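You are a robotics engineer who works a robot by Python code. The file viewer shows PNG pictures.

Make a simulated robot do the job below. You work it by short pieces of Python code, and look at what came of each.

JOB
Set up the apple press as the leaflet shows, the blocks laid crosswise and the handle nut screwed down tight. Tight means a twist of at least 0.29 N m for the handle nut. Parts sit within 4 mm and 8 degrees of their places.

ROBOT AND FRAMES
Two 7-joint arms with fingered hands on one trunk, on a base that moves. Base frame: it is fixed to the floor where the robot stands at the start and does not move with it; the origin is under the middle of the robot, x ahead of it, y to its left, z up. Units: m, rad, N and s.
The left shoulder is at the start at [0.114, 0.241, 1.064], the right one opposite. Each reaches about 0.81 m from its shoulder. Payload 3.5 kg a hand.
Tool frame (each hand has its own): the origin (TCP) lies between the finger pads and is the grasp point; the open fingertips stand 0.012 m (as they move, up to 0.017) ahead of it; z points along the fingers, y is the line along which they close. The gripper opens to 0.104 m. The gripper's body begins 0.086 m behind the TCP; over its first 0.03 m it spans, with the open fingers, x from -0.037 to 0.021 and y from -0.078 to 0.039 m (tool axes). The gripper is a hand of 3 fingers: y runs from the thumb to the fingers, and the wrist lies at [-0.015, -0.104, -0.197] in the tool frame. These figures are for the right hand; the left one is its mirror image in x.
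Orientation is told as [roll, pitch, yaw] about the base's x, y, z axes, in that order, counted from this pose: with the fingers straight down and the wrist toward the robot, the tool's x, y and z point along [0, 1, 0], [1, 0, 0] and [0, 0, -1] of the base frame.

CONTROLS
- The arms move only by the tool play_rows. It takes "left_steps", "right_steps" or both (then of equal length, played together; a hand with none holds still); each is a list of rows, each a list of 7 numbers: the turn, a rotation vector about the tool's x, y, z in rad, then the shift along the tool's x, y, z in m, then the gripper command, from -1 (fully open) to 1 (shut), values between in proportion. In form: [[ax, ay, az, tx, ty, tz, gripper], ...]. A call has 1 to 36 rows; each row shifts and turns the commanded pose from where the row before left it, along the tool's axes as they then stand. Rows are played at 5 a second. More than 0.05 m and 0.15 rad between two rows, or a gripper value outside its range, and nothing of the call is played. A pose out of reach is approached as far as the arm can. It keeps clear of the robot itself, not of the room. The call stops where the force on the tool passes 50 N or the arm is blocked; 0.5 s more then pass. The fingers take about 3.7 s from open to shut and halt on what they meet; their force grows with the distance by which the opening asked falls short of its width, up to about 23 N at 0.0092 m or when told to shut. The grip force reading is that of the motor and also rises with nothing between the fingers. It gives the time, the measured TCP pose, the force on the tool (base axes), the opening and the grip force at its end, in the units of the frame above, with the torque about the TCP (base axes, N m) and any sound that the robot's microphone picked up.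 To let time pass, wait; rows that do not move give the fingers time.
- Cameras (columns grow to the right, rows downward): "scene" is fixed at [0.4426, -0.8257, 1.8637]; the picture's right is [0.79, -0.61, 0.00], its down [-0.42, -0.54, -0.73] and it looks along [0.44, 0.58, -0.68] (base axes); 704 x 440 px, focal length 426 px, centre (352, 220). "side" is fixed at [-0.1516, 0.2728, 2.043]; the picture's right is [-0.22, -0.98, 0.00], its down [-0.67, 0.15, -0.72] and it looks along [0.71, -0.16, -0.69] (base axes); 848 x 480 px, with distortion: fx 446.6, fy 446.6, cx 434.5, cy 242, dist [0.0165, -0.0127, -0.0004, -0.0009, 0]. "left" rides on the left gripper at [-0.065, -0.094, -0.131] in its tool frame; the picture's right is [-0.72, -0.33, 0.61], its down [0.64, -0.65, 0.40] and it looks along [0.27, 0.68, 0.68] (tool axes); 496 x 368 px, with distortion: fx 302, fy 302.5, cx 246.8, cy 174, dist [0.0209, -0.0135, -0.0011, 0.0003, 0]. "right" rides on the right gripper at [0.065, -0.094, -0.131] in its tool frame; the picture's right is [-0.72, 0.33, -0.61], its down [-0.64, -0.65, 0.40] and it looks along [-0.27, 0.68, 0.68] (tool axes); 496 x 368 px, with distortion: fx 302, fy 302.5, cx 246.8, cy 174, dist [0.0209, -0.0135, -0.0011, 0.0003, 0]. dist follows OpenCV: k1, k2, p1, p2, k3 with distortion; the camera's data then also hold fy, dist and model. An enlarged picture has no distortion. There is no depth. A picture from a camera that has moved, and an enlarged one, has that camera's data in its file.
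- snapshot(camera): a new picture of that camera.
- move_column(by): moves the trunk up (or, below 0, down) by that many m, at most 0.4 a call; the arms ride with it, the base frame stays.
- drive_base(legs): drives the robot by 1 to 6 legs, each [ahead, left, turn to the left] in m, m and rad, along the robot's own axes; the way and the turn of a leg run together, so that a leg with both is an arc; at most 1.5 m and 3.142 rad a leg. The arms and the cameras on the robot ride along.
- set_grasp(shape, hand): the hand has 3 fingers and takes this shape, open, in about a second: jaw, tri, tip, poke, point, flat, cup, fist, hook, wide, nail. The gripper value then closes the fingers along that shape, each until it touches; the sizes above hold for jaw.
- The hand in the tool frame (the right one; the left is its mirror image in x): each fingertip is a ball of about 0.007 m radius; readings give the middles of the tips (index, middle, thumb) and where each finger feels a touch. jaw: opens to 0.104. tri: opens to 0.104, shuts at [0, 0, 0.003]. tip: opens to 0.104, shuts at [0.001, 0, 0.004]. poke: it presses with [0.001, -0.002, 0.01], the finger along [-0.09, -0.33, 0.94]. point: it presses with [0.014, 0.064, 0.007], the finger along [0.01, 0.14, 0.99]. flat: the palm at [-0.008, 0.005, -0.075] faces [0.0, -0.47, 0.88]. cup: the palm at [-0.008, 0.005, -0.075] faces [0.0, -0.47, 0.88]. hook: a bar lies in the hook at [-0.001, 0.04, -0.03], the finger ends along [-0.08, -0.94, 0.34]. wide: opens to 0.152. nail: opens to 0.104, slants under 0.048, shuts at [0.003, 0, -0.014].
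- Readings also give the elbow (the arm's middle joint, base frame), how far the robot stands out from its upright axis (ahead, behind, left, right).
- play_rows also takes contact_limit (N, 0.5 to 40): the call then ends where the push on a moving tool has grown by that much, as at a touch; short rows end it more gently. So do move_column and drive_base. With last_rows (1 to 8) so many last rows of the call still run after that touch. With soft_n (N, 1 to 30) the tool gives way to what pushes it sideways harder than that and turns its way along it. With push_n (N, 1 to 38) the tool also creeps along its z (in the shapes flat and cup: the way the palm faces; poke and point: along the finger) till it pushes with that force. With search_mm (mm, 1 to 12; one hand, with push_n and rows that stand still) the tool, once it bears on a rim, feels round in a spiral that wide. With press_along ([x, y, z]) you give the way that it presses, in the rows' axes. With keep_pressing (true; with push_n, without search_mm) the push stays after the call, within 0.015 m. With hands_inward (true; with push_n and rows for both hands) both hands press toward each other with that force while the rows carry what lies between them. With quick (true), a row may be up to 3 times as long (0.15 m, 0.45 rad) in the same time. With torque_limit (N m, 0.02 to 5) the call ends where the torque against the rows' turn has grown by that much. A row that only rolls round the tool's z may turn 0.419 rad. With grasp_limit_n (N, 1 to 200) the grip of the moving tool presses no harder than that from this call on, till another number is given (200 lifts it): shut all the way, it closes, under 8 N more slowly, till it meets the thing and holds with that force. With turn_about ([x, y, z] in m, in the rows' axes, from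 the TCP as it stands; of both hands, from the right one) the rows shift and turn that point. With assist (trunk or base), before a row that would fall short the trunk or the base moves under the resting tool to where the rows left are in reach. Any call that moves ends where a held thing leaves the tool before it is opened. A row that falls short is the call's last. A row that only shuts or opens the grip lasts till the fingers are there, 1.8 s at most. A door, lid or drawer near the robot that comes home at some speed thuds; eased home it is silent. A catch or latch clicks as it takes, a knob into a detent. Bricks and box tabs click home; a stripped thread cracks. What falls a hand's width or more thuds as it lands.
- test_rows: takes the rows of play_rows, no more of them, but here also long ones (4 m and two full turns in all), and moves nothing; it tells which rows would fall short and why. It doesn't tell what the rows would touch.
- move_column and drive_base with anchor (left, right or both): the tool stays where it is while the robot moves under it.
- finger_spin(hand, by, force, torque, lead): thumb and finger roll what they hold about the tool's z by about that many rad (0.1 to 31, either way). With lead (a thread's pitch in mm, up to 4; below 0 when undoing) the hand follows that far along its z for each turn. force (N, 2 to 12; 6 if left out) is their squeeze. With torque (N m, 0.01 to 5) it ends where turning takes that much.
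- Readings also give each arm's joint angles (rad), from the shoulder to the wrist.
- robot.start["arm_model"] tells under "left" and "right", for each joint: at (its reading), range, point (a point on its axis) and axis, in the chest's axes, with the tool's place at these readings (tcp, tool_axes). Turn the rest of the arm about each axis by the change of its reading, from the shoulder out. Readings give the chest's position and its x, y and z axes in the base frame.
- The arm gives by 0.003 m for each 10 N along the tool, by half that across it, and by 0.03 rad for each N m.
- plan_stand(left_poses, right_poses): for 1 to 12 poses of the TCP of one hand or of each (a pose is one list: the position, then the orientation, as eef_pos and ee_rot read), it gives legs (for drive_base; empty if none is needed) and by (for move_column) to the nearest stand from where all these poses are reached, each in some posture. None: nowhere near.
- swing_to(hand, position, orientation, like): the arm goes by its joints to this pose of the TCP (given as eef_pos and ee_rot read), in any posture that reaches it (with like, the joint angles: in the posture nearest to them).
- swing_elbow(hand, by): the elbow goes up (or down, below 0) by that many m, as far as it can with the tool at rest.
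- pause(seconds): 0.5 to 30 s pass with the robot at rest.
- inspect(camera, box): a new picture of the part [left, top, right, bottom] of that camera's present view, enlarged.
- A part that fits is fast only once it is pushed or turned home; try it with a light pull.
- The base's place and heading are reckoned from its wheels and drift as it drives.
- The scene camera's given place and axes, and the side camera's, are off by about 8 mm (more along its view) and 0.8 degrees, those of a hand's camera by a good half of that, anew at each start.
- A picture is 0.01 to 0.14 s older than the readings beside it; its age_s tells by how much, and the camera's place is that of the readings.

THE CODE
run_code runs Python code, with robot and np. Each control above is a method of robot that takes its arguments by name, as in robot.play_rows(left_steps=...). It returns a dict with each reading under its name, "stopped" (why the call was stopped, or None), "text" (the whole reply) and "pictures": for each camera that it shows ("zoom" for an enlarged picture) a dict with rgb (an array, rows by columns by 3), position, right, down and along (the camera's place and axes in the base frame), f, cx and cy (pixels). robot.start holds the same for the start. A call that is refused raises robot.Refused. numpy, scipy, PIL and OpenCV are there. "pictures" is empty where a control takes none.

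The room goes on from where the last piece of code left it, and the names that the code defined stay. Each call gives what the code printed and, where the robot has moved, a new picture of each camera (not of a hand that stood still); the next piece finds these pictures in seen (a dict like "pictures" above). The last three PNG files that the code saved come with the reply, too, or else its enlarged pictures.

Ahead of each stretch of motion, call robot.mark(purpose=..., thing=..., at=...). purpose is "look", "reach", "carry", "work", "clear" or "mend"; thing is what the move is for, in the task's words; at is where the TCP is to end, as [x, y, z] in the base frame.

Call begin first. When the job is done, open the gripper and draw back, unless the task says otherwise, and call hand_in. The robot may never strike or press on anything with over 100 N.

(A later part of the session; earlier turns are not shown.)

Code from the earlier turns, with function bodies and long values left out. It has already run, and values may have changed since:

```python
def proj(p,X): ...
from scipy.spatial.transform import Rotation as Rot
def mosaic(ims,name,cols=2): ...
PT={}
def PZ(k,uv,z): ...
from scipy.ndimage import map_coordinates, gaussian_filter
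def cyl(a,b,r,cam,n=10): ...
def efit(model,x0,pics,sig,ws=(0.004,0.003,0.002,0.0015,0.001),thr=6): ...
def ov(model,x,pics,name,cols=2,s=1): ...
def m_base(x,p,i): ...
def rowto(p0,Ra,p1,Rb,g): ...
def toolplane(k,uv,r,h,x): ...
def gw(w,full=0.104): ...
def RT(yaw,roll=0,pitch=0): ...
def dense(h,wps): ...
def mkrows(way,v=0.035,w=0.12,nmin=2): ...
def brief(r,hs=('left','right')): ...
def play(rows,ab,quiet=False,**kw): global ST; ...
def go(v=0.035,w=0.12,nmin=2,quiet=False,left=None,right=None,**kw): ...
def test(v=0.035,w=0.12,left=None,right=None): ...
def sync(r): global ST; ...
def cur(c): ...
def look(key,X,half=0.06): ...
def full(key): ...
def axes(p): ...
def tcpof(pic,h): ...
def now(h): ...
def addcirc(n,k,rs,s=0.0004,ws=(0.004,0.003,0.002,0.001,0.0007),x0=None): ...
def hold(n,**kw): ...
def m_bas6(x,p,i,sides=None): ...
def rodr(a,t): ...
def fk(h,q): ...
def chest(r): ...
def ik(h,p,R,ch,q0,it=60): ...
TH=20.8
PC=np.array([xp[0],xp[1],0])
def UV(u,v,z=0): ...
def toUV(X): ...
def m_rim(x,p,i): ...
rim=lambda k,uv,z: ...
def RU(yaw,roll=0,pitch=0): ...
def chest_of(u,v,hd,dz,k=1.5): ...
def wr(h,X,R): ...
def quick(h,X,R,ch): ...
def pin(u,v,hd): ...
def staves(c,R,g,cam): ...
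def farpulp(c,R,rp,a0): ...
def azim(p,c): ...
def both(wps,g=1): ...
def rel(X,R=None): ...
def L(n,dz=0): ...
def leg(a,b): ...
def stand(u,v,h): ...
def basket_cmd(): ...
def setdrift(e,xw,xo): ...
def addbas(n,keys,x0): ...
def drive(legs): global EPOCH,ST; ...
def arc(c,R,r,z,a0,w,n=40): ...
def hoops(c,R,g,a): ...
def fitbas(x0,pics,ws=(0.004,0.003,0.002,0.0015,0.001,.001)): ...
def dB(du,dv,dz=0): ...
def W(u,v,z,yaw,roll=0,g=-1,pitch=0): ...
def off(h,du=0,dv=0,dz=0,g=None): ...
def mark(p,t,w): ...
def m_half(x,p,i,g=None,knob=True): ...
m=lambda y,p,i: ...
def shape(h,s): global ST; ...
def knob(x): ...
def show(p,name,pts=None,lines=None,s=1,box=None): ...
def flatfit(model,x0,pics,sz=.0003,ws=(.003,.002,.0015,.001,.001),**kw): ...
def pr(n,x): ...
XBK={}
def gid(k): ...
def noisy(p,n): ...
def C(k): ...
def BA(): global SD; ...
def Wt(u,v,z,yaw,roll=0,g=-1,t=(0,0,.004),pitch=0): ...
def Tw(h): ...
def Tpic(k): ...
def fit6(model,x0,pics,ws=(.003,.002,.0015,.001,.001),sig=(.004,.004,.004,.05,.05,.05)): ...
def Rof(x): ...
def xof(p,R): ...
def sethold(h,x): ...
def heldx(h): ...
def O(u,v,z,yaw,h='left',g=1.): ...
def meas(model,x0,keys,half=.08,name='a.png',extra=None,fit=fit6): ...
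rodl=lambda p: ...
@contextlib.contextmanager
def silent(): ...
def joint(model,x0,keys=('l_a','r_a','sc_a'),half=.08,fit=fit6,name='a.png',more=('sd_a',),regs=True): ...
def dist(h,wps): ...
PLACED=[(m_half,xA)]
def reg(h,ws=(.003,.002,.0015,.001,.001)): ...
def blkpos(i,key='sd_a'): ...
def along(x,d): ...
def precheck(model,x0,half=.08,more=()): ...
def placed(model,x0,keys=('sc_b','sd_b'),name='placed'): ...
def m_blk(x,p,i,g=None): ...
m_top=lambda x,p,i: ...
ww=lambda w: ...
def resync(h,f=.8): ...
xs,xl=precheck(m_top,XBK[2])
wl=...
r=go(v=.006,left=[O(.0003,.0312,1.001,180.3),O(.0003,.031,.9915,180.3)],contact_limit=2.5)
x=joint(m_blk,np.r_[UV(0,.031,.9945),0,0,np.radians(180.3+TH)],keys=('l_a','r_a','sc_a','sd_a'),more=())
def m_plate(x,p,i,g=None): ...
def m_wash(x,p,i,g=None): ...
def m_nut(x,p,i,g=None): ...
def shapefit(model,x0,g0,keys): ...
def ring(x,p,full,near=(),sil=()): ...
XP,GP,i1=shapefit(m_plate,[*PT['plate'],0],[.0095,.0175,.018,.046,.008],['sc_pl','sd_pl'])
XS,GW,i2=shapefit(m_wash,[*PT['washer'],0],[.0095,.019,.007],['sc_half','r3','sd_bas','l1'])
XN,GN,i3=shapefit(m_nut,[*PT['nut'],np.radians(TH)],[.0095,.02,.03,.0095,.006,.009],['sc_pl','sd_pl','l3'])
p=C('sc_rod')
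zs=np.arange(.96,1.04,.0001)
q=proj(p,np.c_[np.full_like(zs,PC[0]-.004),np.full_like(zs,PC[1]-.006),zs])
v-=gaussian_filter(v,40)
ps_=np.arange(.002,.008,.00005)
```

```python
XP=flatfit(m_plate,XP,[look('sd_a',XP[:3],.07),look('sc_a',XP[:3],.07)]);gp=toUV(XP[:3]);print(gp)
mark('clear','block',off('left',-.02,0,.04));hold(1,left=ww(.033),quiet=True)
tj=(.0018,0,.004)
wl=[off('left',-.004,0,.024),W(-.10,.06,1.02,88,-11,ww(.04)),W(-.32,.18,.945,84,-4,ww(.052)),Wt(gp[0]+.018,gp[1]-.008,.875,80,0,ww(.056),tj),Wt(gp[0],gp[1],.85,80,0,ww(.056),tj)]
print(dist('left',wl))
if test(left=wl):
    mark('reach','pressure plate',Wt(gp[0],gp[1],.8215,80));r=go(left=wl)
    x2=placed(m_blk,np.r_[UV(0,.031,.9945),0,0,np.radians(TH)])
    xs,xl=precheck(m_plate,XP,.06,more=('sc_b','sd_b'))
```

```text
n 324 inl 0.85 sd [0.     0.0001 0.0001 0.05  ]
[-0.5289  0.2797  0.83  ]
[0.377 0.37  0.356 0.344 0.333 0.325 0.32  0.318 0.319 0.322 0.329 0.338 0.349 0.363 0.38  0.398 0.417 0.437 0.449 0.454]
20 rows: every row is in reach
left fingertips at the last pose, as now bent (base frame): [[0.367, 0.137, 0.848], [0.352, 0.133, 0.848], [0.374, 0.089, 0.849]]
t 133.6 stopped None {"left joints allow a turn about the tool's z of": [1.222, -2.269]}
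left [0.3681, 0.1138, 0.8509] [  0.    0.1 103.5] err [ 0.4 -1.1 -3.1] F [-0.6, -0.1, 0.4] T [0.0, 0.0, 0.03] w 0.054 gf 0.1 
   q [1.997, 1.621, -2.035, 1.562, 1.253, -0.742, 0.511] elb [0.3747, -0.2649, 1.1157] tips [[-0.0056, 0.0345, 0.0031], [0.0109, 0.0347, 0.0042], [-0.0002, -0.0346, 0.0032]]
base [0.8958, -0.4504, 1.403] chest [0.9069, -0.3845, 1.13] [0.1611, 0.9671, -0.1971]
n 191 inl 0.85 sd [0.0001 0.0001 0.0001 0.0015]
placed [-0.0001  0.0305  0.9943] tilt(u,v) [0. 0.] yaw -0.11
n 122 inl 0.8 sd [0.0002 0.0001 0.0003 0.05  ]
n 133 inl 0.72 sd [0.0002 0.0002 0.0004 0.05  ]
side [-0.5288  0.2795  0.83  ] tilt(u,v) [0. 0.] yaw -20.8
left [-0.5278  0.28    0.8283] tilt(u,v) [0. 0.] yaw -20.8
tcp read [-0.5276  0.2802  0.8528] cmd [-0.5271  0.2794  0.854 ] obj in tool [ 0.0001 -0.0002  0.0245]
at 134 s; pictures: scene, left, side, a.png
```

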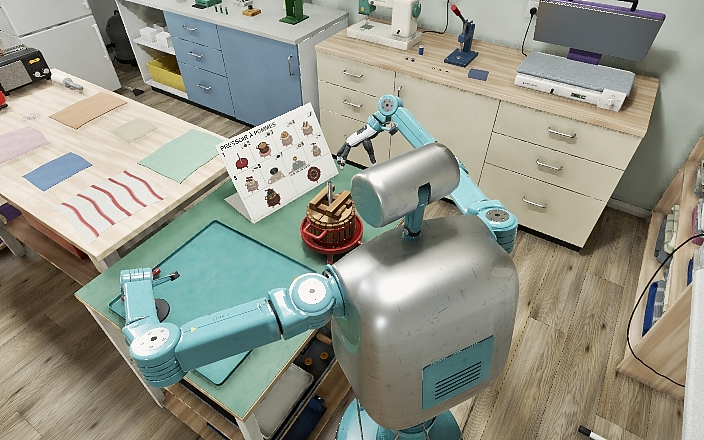

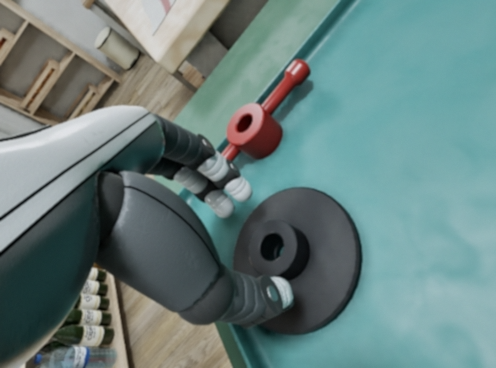

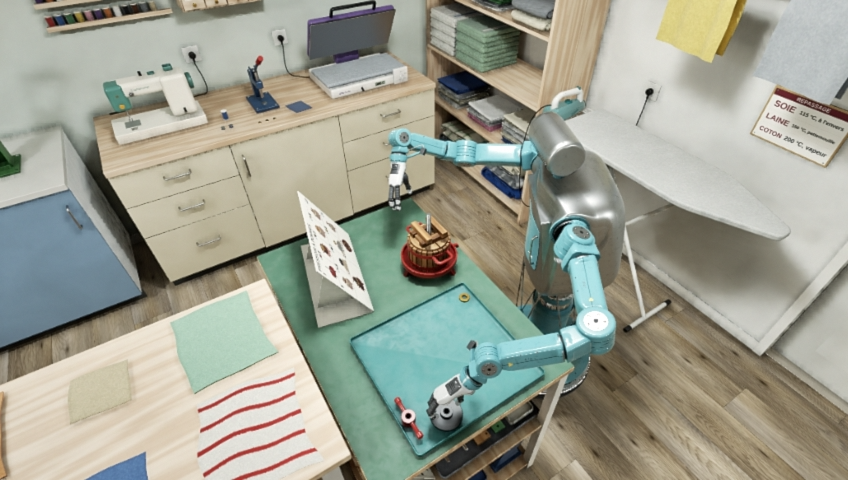

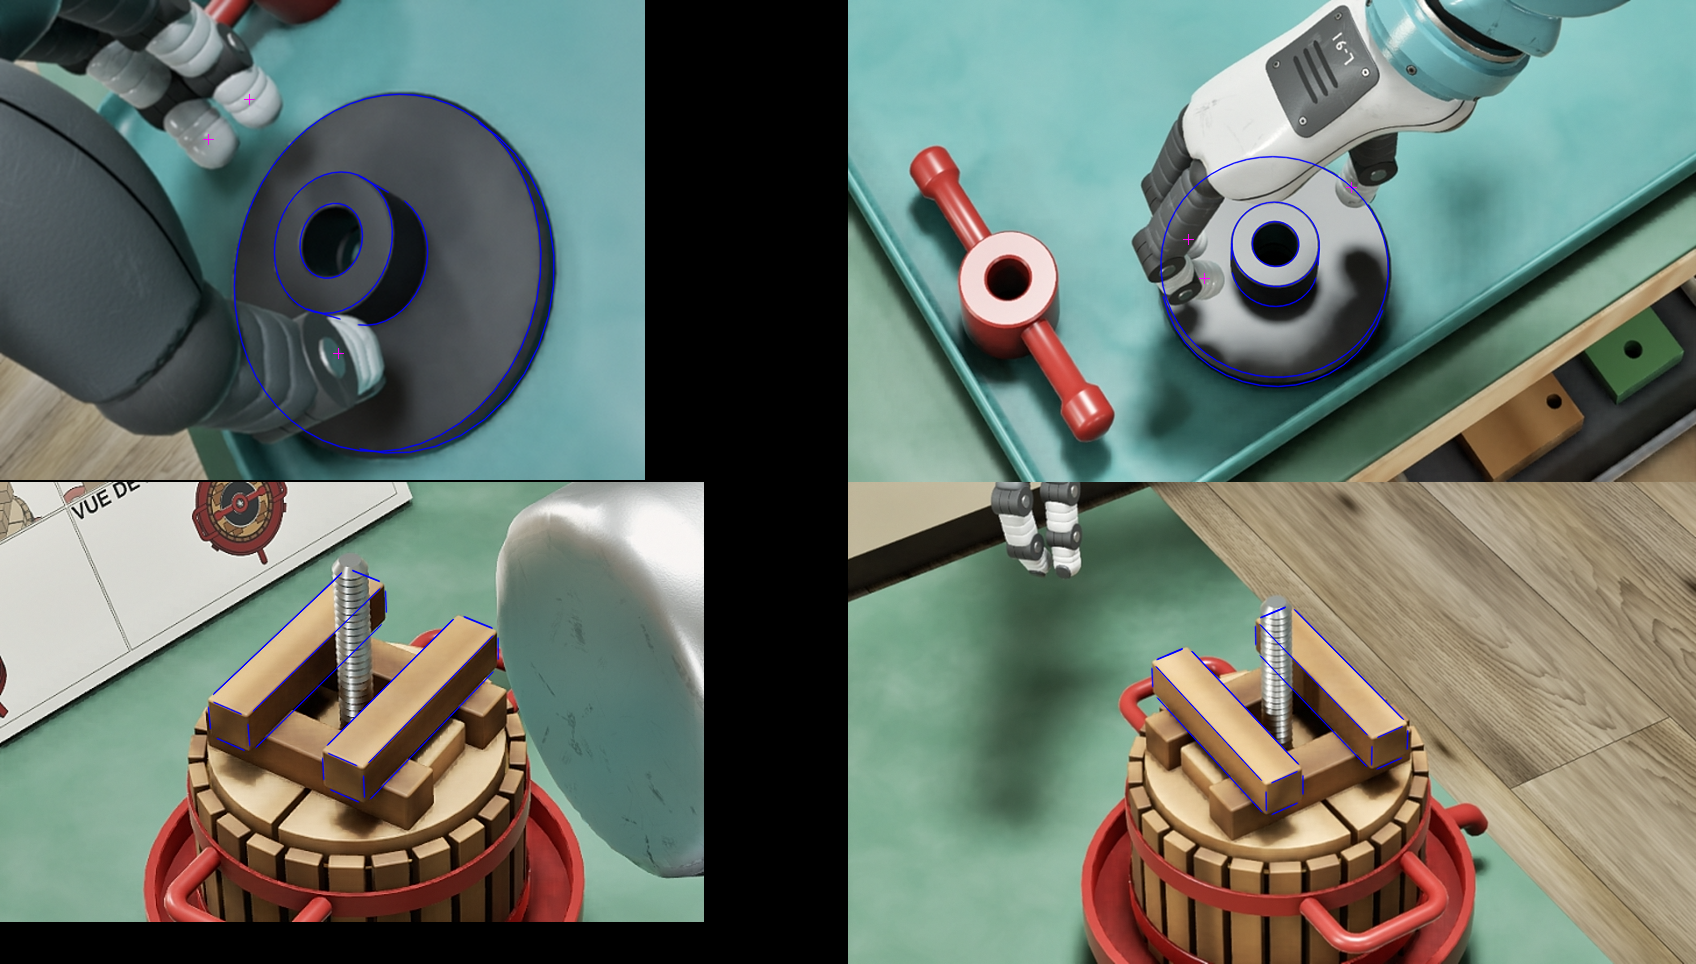

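```python
resync('left')
r=go(v=.012,left=[off('left',.0013,-.0004,-.009,ww(.052)),off('left',.0013,-.0004,-.0268,ww(.046))],quiet=True)
r=hold(1,left=1.0,grasp_limit_n=14)
sethold('left',XP);mark('carry','pressure plate',O(0,0,1.0214,-45))
r=go(v=.015,left=[off('left',.004,-.002,.03)])
x0=heldx('left');pics=[look('l_a',x0[:3],.06),look('sd_a',x0[:3],.06)]
for p in pics: x=fit6(m_plate,x0,[p]);pr('one',x)
x=fit6(m_plate,x0,pics);pr('both',x);pr('cmd',x0);ov(m_plate,x,pics,'a.png')
```

```text
t 136.5 stopped None {'left_mean force': [-0.19, 0.75, 0.22], 'left_touch': [[-0.0055, 0.017, 0.0039], [0.0093, 0.0157, 0.0045], [-0.0012, -0.017, 0.0027]], 'right_mean force': [-0.04, 0.11, 0.07], "left joints allow a turn about the tool's z of": [0.175, -2.269]}
left [0.3683, 0.1136, 0.8259] [  0.1   0.  103.5] err [-0.6 -1.2  0.4] F [-0.6, 0.2, -0.7] T [0.03, 0.01, -0.01] w 0.0282 gf 10.8 
   q [1.937, 1.595, -2.075, 1.541, 1.229, -0.648, 0.564] elb [0.3789, -0.2566, 1.114] tips [[-0.0062, 0.0223, 0.0031], [0.0106, 0.0209, 0.0036], [-0.0003, -0.0223, 0.0023]]
base [0.8958, -0.4504, 1.403] chest [0.907, -0.3845, 1.13] [0.1611, 0.9671, -0.1971]
t 137.7 stopped None {'left_touch': [[-0.0064, 0.0174, 0.0034], [0.009, 0.0159, 0.0039], [-0.0014, -0.0167, 0.0029]], "left joints allow a turn about the tool's z of": [1.396, -2.443]}
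left [0.3707, 0.1125, 0.8554] [ -0.1   0.  103.8] err [-2.7 -2.1 -0.1] F [-0.1, -0.3, -5.5] T [0.0, -0.03, 0.01] w 0.0283 gf 14.3 
   q [1.974, 1.632, -1.998, 1.588, 1.241, -0.757, 0.529] elb [0.3809, -0.2623, 1.1153] tips [[-0.0062, 0.0223, 0.0031], [0.0104, 0.0197, 0.0038], [-0.0003, -0.0223, 0.0023]]
base [0.8958, -0.4504, 1.403] chest [0.9066, -0.3843, 1.1299] [0.1612, 0.967, -0.1972]
n 138 inl 0.72 sd [0.0002 0.0002 0.0003 0.0062 0.0077 0.05  ]
one [-0.5255  0.2767  0.8585] tilt(u,v) [-1.53 -2.68] yaw -20.8
n 126 inl 0.79 sd [0.0009 0.0003 0.0021 0.0067 0.0092 0.05  ]
one [-0.5261  0.277   0.8584] tilt(u,v) [-0.03 -0.58] yaw -20.8
n 262 inl 0.72 sd [0.0001 0.0001 0.0001 0.005  0.0063 0.05  ]
both [-0.5258  0.2769  0.8579] tilt(u,v) [-1.16 -2.34] yaw -20.8
cmd [-0.5249  0.2777  0.86  ] tilt(u,v) [0. 0.] yaw -20.8
at 138 s; pictures: scene, left, side, a.png
```

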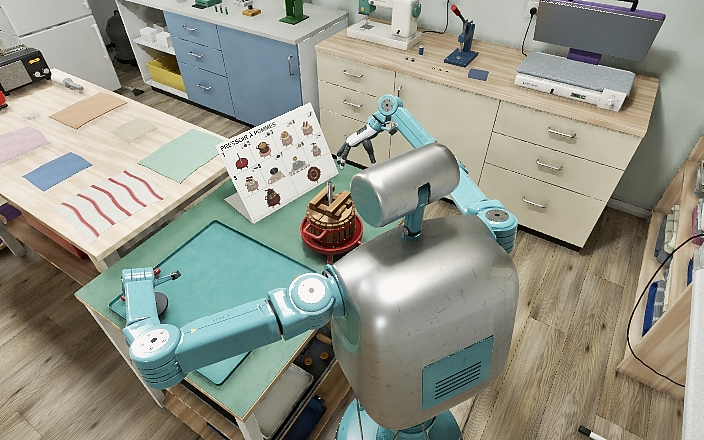

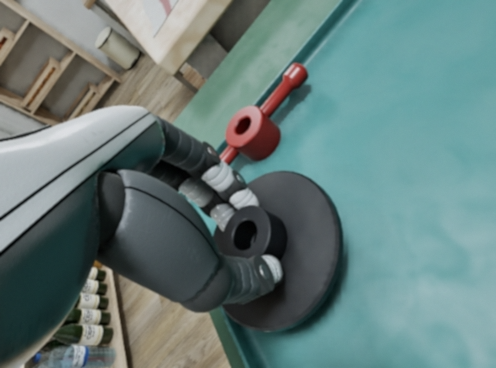

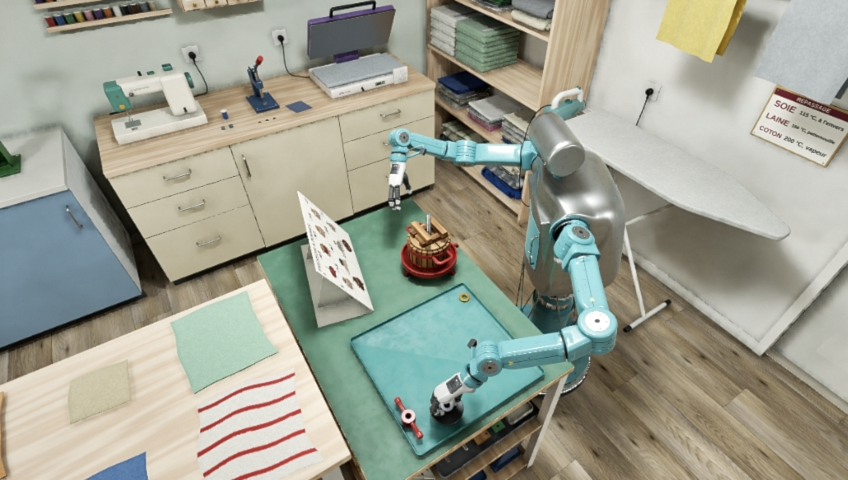

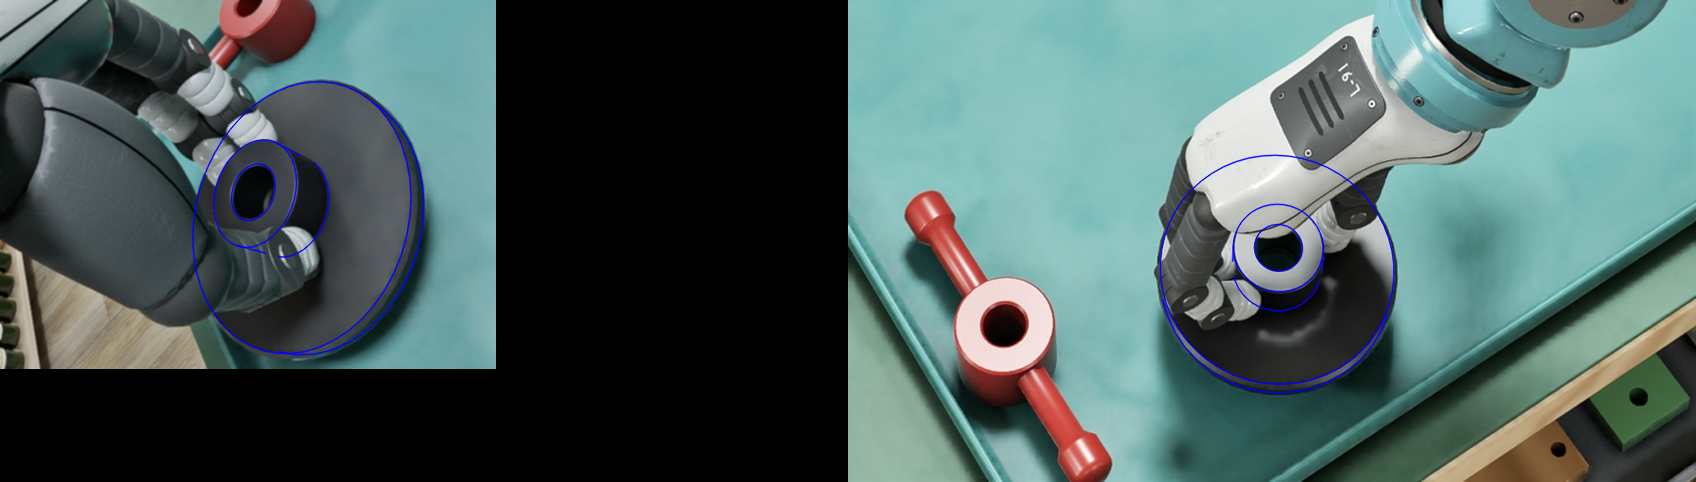

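```python
x[3:5]*=.4;x[5]=0;sethold('left',x)
wl=[O(-.36,.2,.965,-30),O(-.14,.08,1.08,-42),O(-.05,.025,1.098,-45),O(0,0,1.093,-46)]
print(dist('left',wl))
if test(left=wl):
    r=go(v=.032,left=wl)
    x=joint(m_plate,heldx('left'),keys=('l_a','sd_a','sc_a'),more=(),half=.06);pr('cmd',heldx('left'))
```

```text
[0.44  0.426 0.407 0.391 0.376 0.363 0.353 0.345 0.339 0.337 0.336 0.339 0.343 0.35  0.358 0.368 0.38  0.394 0.409 0.42  0.425]
21 rows: every row is in reach
left fingertips at the last pose, as now bent (base frame): [[0.976, 0.091, 1.088], [0.959, 0.092, 1.088], [0.962, 0.049, 1.088]]
t 142.6 stopped None {'left_touch': [[-0.0066, 0.0161, 0.004], [0.0092, 0.0161, 0.0045], [-0.0008, -0.017, 0.003]], "left joints allow a turn about the tool's z of": [2.443, -1.571]}
left [0.9667, 0.0696, 1.0925] [ 0.8 -0.6 78.8] err [ 0.4 -0.   2. ] F [0.4, 0.1, -4.2] T [0.01, -0.03, -0.01] w 0.0279 gf 14.3 
   q [2.279, 0.297, -1.635, 1.707, 1.419, -1.477, 1.391] elb [0.6547, -0.0594, 1.2693] tips [[-0.0062, 0.0223, 0.0031], [0.0104, 0.0197, 0.0038], [-0.0014, -0.0225, 0.0032]]
base [0.8958, -0.4504, 1.403] chest [0.9073, -0.3836, 1.1307] [0.1611, 0.9672, -0.1966]
reg left [-1.4058  0.7587 -2.0163] [-0.0549  0.0778  0.0292]
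n 395 inl 0.75 sd [0.0001 0.0001 0.0001 0.0028 0.0027 0.05  ]
joint [0.0028 0.0014 1.0939] tilt(u,v) [-1.32 -0.93] yaw -46.0
cmd [0.    0.    1.093] tilt(u,v) [0. 0.] yaw -46.0
at 143 s; pictures: scene, left, side, a.png
```

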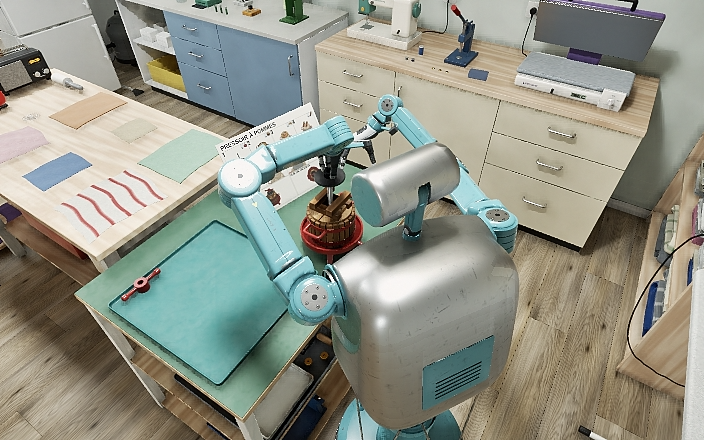

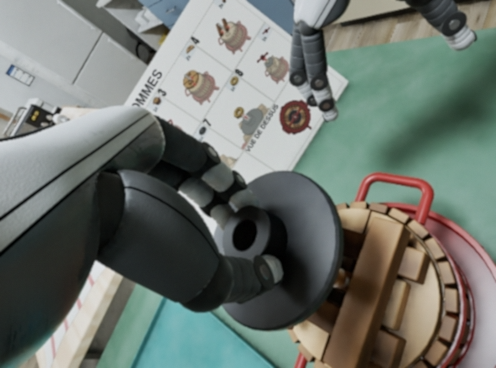

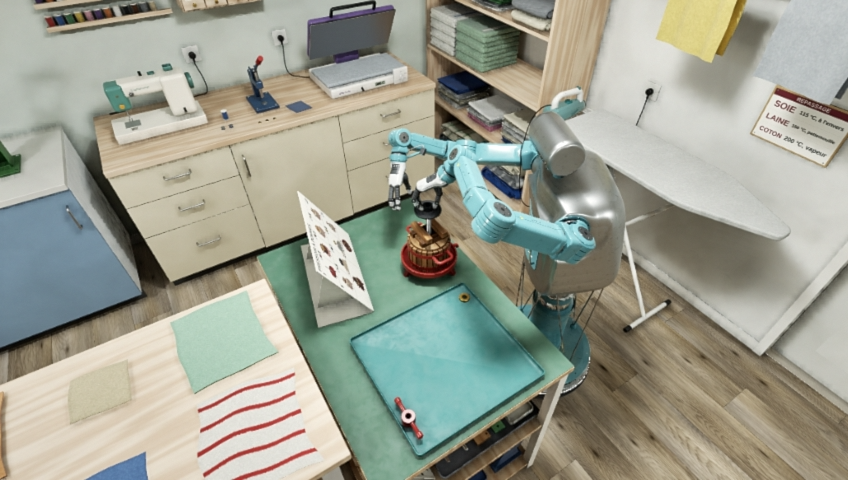

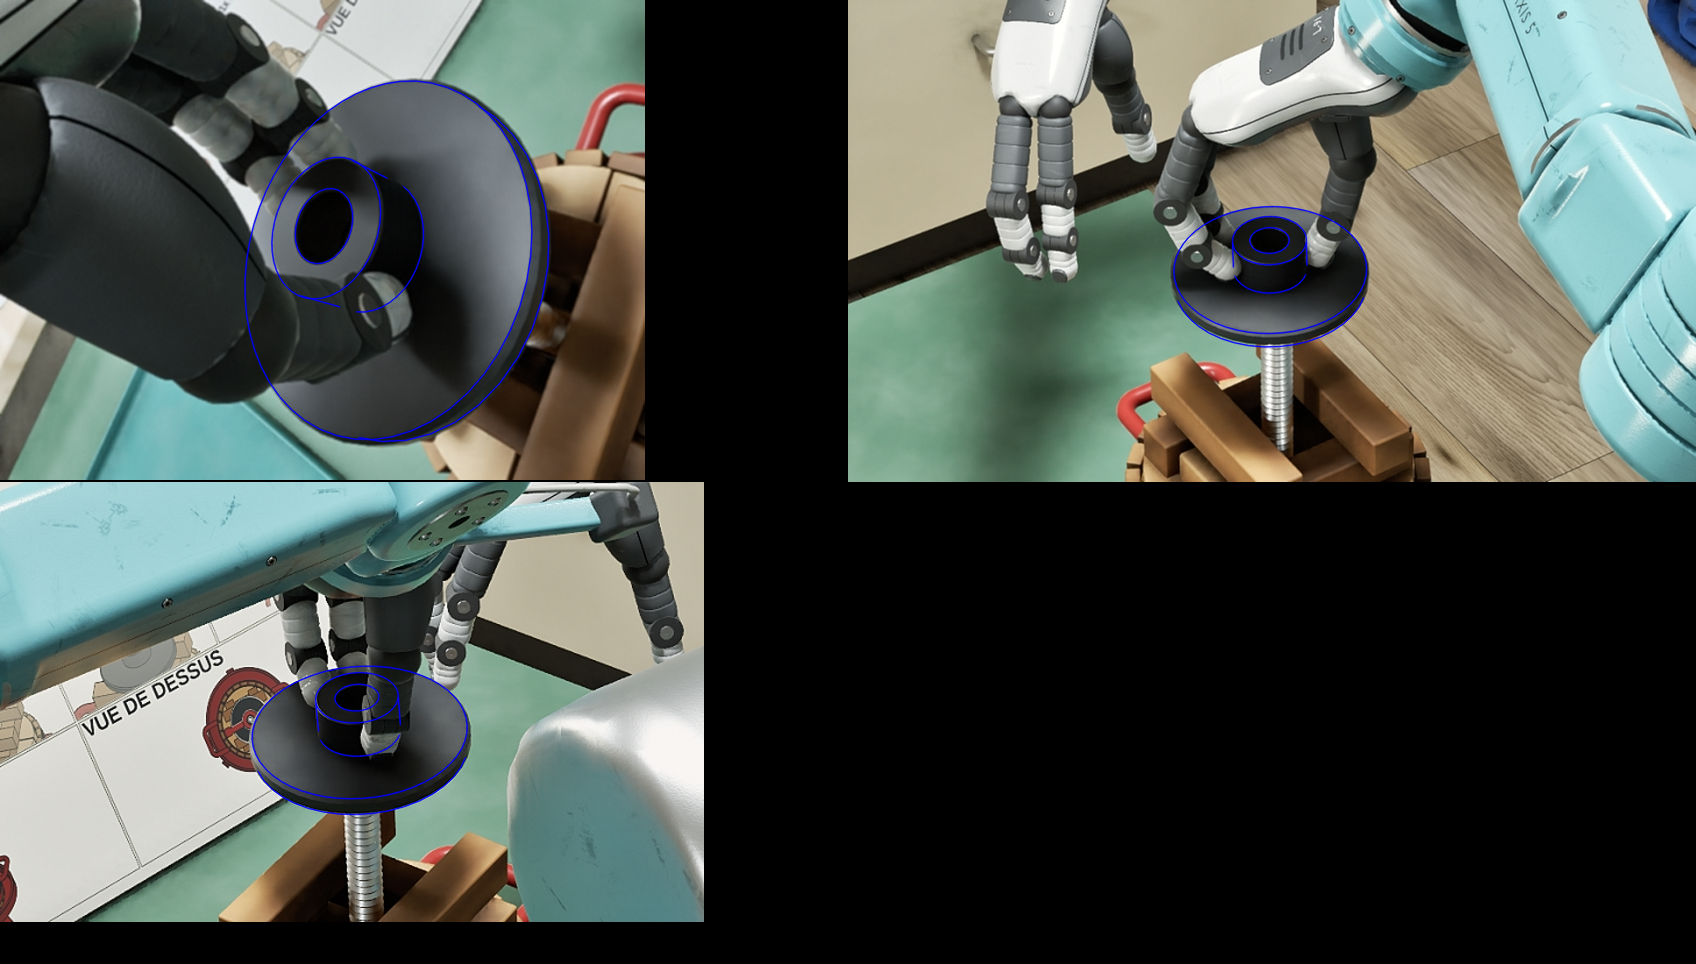

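```python
xf=fit6(m_plate,x,[C('sd_a'),C('sc_a')],ws=(.002,.001,.001));pr('fixed',xf)
x=(x+xf)/2;x[3:5]*=.7;sethold('left',x)
r=go(v=.008,left=[O(0,-.0002,1.085,-46),O(0,-.0002,1.017,-46)],contact_limit=5)
x=joint(m_plate,heldx('left'),keys=('r_a','sd_a','sc_a'),more=('l_a',),half=.06)
```

```text
n 262 inl 0.7 sd [0.0001 0.0001 0.0001 0.0035 0.0028 0.05  ]
fixed [0.0031 0.0014 1.0937] tilt(u,v) [-1.11 -1.08] yaw -46.0
t 146.7 stopped stopped in row 12 (left hand): the force on the tool changed by as much as was asked; the commanded pose now lies on the row's line, as far along as the tool got {'left_touch': [[-0.0046, 0.0168, 0.0038], [0.0091, 0.0156, 0.0033], [0.0002, -0.017, 0.003]], "left joints allow a turn about the tool's z of": [2.618, -1.92], 'stopped in row 12 (left hand)': "the force on the tool changed by as much as was asked; the commanded pose now lies on the row's line, as far along as the tool got"}
left [0.963, 0.0677, 1.0179] [ 1.9 -0.7 78.8] err [-1.2  0.7  4.3] F [-1.1, -0.6, -2.6] T [0.02, 0.02, 0.02] w 0.0279 gf 14.0 
   q [2.175, 0.304, -1.724, 1.826, 1.278, -1.422, 1.52] elb [0.6546, -0.0439, 1.2395] tips [[-0.0062, 0.0223, 0.0031], [0.0104, 0.0197, 0.0038], [-0.0006, -0.0221, 0.0032]]
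base [0.8958, -0.4504, 1.403] chest [0.9069, -0.3849, 1.1296] [0.1611, 0.967, -0.1972]
reg right [-1.2621  0.5697 -0.8598] [ 0.1097  0.1527 -0.0342]
n 390 inl 0.72 sd [0.0001 0.0001 0.0001 0.0024 0.0021 0.05  ]
joint [-0.0009  0.0003  1.0207] tilt(u,v) [ 0.02 -0.03] yaw -45.59
at 147 s; pictures: scene, left, side, a.png
```

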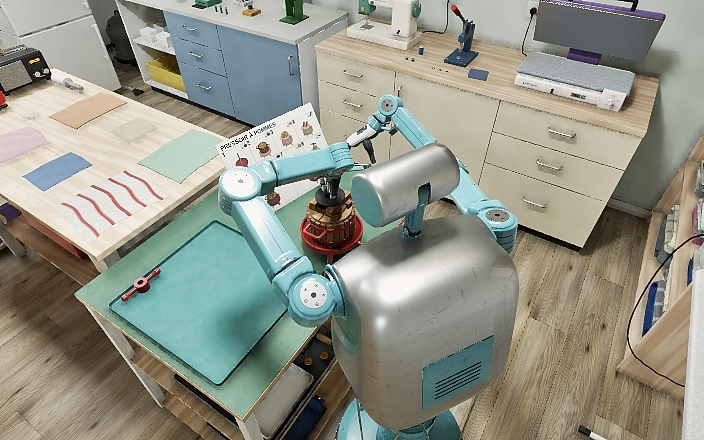

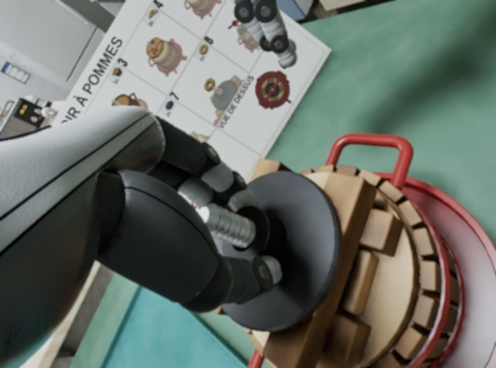

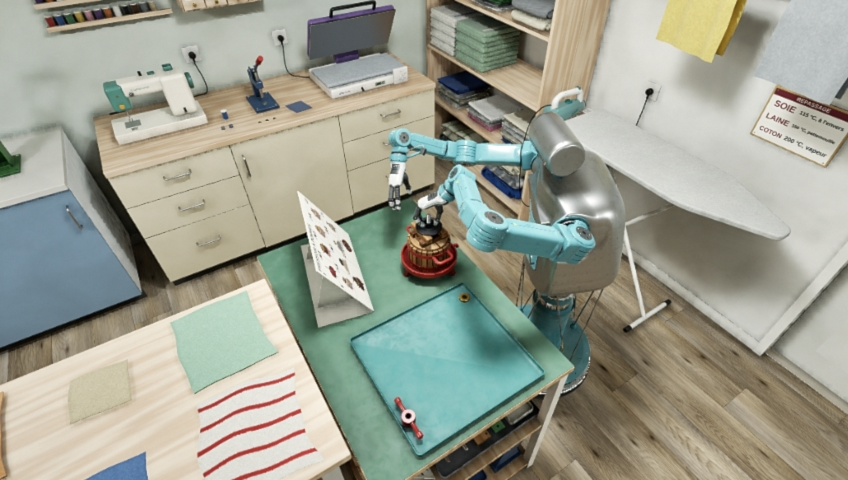

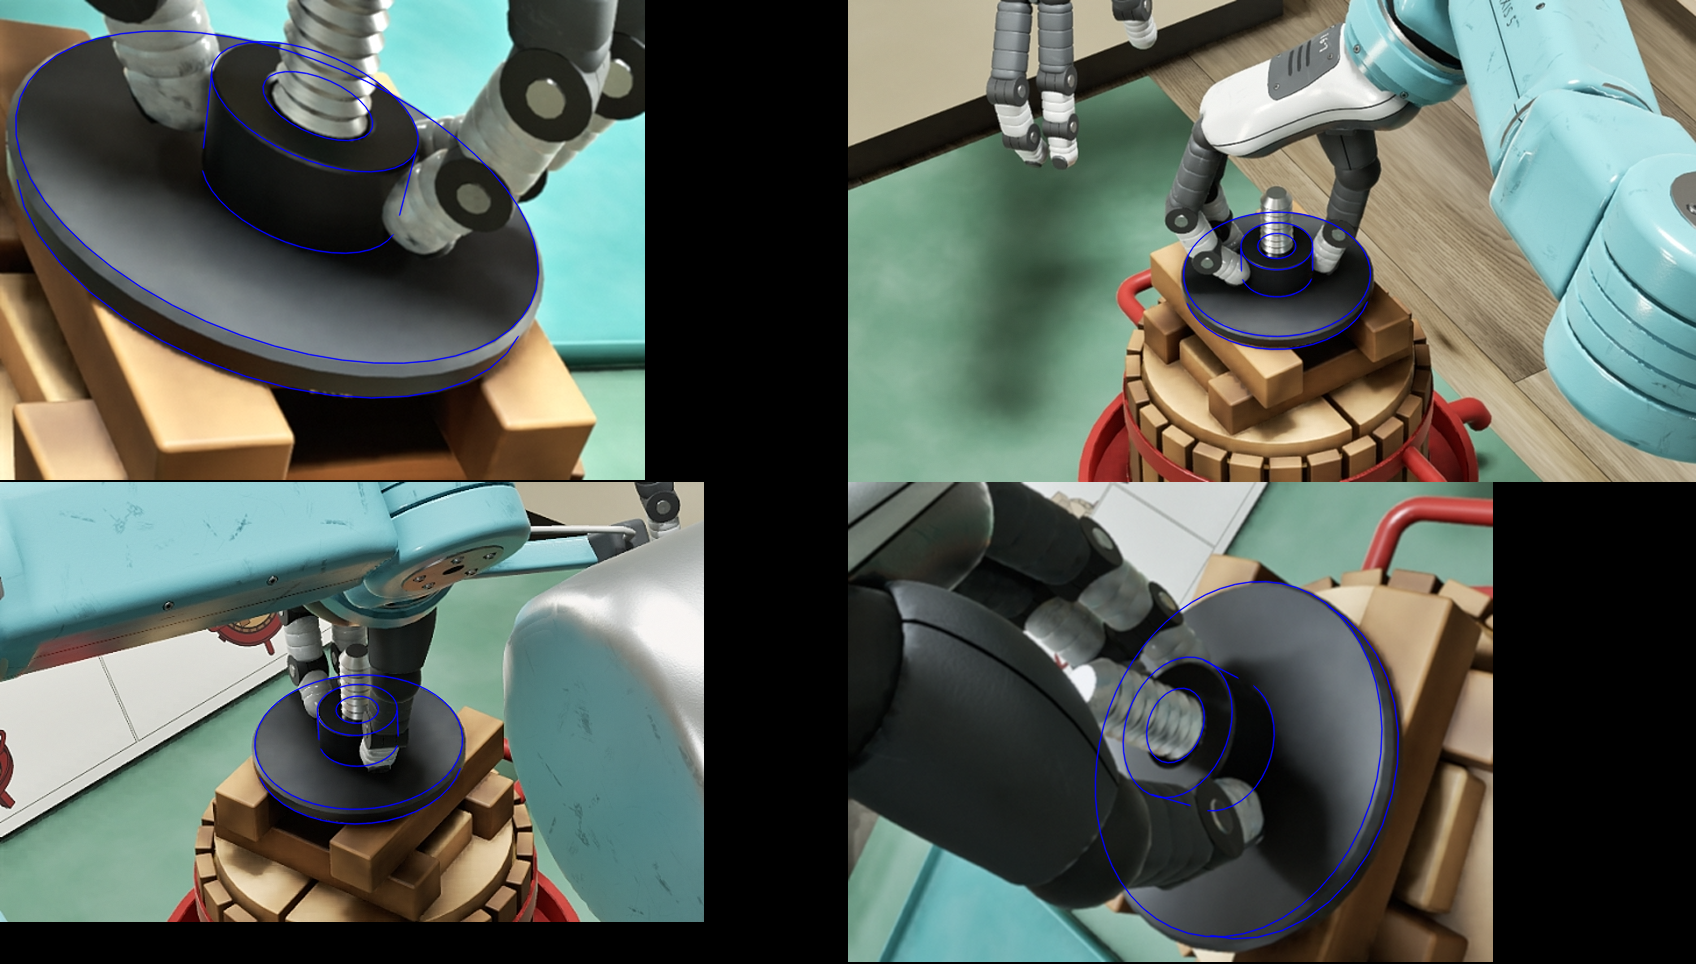

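```python
PLACED.append((m_plate,x))
XS=flatfit(m_wash,XS,[look('sd_a',XS[:3],.05)]);gsr=toUV(XS[:3]);print(gsr)
mark('clear','pressure plate',off('left',-.06,.04,.04));hold(1,left=ww(.052),quiet=True)
wl=[off('left',-.001,.001,.022),W(-.05,.035,1.058,54,0,ww(.054)),W(-.15,.055,1.035,30,0,ww(.054)),W(-.21,.025,.955,8,0,ww(.054)),Wt(gsr[0],gsr[1]+.004,.87,0,0,ww(.053),tj,-1),Wt(gsr[0],gsr[1],.828,0,0,ww(.052),tj,-1.2)]
print(dist('left',wl))
if test(left=wl):
    mark('reach','washer',Wt(gsr[0],gsr[1],.81,0));r=go(left=wl)
    xs,xl=precheck(m_wash,XS,.045,more=('sc_b','sd_b'))
```

```text
n 90 inl 0.72 sd [0.0003 0.0001 0.0003 0.05  ]
[-0.2092 -0.0152  0.8107]
[0.404 0.403 0.393 0.377 0.358 0.346 0.337 0.329 0.317 0.305 0.294 0.284 0.277 0.278 0.282 0.285]
16 rows: every row is in reach
left fingertips at the last pose, as now bent (base frame): [[0.811, -0.022, 0.829], [0.804, -0.005, 0.829], [0.747, -0.043, 0.829]]
t 151.6 stopped None {"left joints allow a turn about the tool's z of": [3.491, -0.524]}
left [0.7774, -0.0294, 0.8326] [-0.1 -0.9 23.4] err [-0.3  0.2  0.6] F [0.6, -0.1, -0.3] T [0.01, -0.04, -0.01] w 0.0525 gf 0.0 
   q [1.702, 1.229, -1.89, 2.323, 1.148, -0.658, 0.218] elb [0.423, -0.1552, 1.1067] tips [[-0.006, 0.0342, 0.0039], [0.0102, 0.0334, 0.0044], [-0.0004, -0.0356, 0.003]]
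base [0.8958, -0.4504, 1.403] chest [0.9069, -0.3848, 1.1295] [0.1611, 0.967, -0.1973]
n 86 inl 0.66 sd [0.0003 0.0001 0.0003 0.05  ]
n 86 inl 0.81 sd [0.0003 0.0004 0.0007 0.05  ]
side [-0.2093 -0.0154  0.8107] tilt(u,v) [0. 0.] yaw -20.8
left [-0.2089 -0.016   0.8083] tilt(u,v) [0. 0.] yaw -20.8
tcp read [-0.211  -0.0163  0.8326] cmd [-0.2093 -0.017   0.832 ] obj in tool [0.0004 0.0017 0.0244]
at 152 s; pictures: scene, left, side, a.png
```

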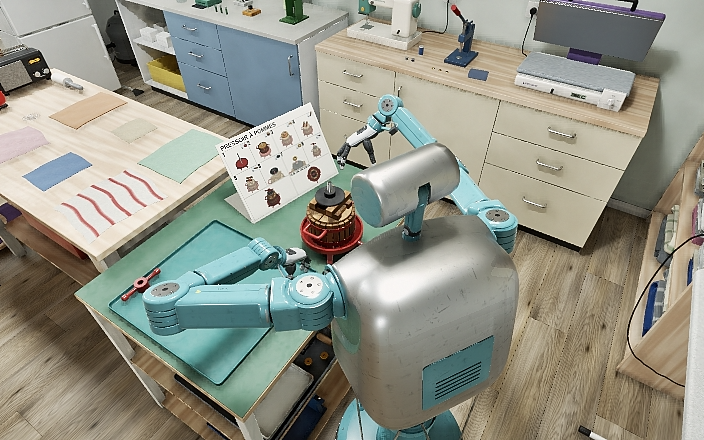

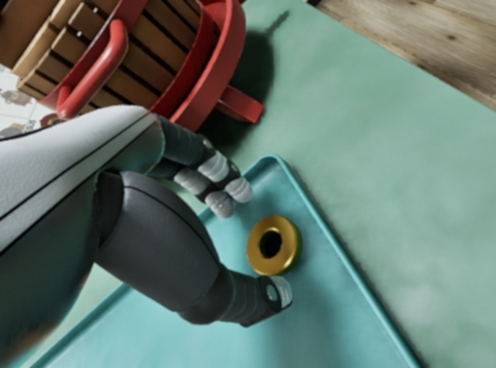

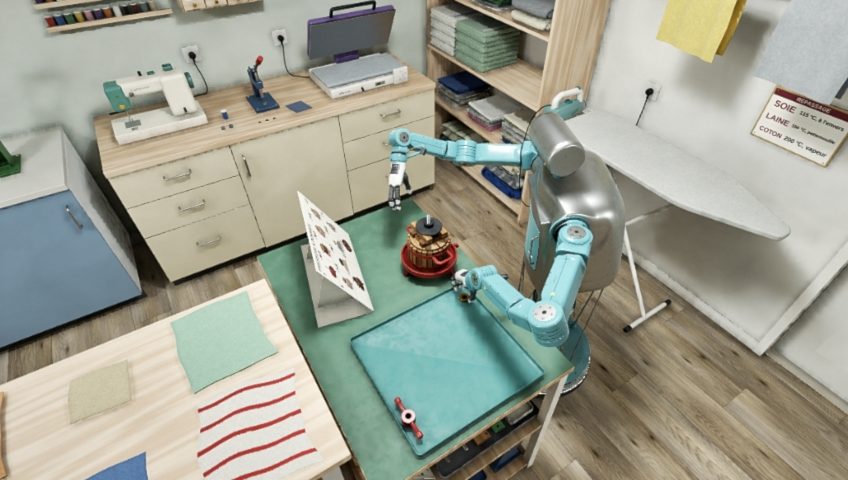

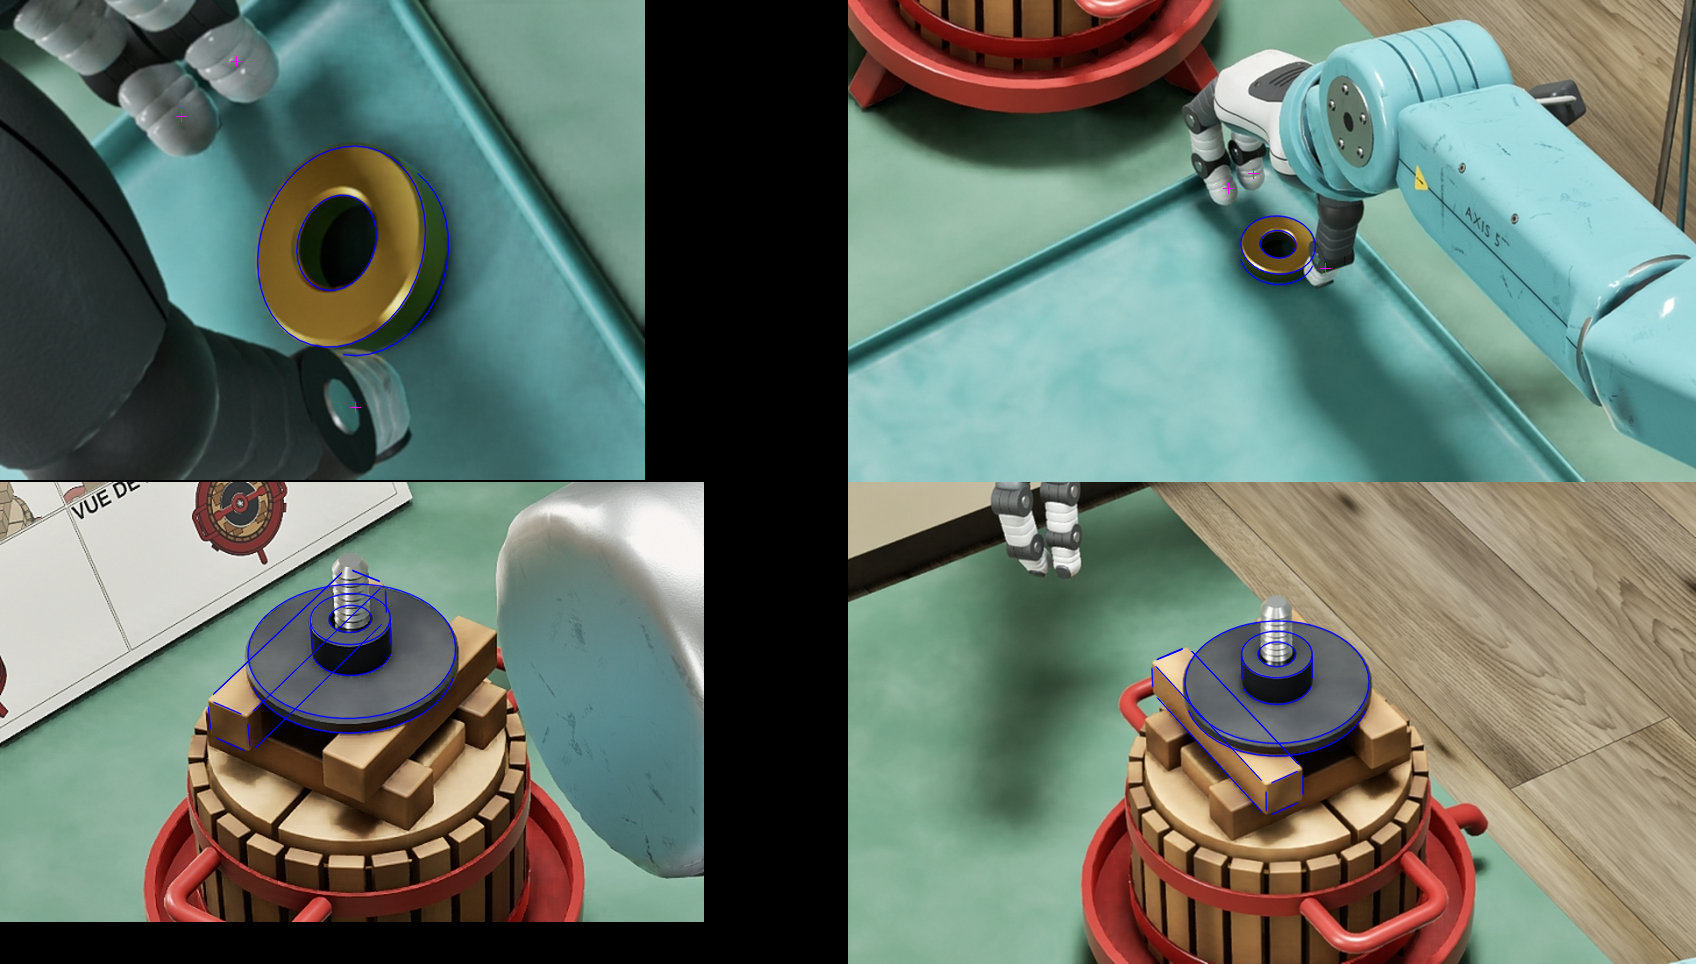

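```python
r=go(v=.006,left=[off('left',.001,-.001,-.008,ww(.05)),off('left',.001,-.001,-.024,ww(.047))],contact_limit=2)
r=hold(1,left=1.0,grasp_limit_n=6,push_n=3)
xs,xl=precheck(m_wash,XS,.045)
```

```text
t 153.2 stopped stopped in row 6 (left hand): the force on the tool changed by as much as was asked; the commanded pose now lies on the row's line, as far along as the tool got {'left_touch': [None, None, [-0.0041, -0.0354, 0.0126]], "left joints allow a turn about the tool's z of": [3.665, -2.269], 'stopped in row 6 (left hand)': "the force on the tool changed by as much as was asked; the commanded pose now lies on the row's line, as far along as the tool got"}
left [0.7803, -0.0321, 0.8166] [ 0.  -0.7 23.4] err [ 1.3 -2.   8.6] F [-0.2, 1.1, 1.6] T [-0.05, 0.09, -0.02] w 0.0465 gf 0.1 
   q [1.651, 1.208, -1.895, 2.304, 1.082, -0.635, 0.25] elb [0.4274, -0.1512, 1.1012] tips [[-0.0056, 0.0308, 0.0041], [0.0107, 0.0309, 0.0044], [0.0001, -0.031, 0.0047]]
base [0.8958, -0.4504, 1.403] chest [0.9069, -0.3852, 1.1296] [0.1611, 0.9671, -0.1969]
t 155.1 stopped None {'left_touch': [[-0.004, 0.016, 0.004], [0.0086, 0.017, 0.0037], [-0.0021, -0.0231, 0.0066]], "left joints allow a turn about the tool's z of": [3.665, -2.269]}
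left [0.7788, -0.0305, 0.8148] [ 0.  -0.9 23.4] err [-1.5  1.6 -1.8] F [-1.0, 1.0, 4.3] T [-0.08, 0.13, 0.0] w 0.0318 gf 5.8 
   q [1.649, 1.208, -1.895, 2.302, 1.079, -0.632, 0.25] elb [0.4242, -0.151, 1.1011] tips [[-0.0061, 0.021, 0.0042], [0.0107, 0.0208, 0.004], [-0.0001, -0.0247, 0.0027]]
base [0.8958, -0.4504, 1.403] chest [0.9069, -0.3853, 1.1297] [0.1611, 0.9671, -0.1967]
n 83 inl 0.76 sd [0.0003 0.0001 0.0003 0.05  ]
n 72 inl 0.69 sd [0.0004 0.0005 0.0008 0.05  ]
side [-0.2102 -0.0148  0.8107] tilt(u,v) [0. 0.] yaw -20.8
left [-0.2099 -0.015   0.8111] tilt(u,v) [0. 0.] yaw -20.8
tcp read [-0.2092 -0.0171  0.8175] cmd [-0.2086 -0.0184  0.8148] obj in tool [ 0.0021 -0.0008  0.0064]
at 155 s; pictures: scene, left, side, a.png
```

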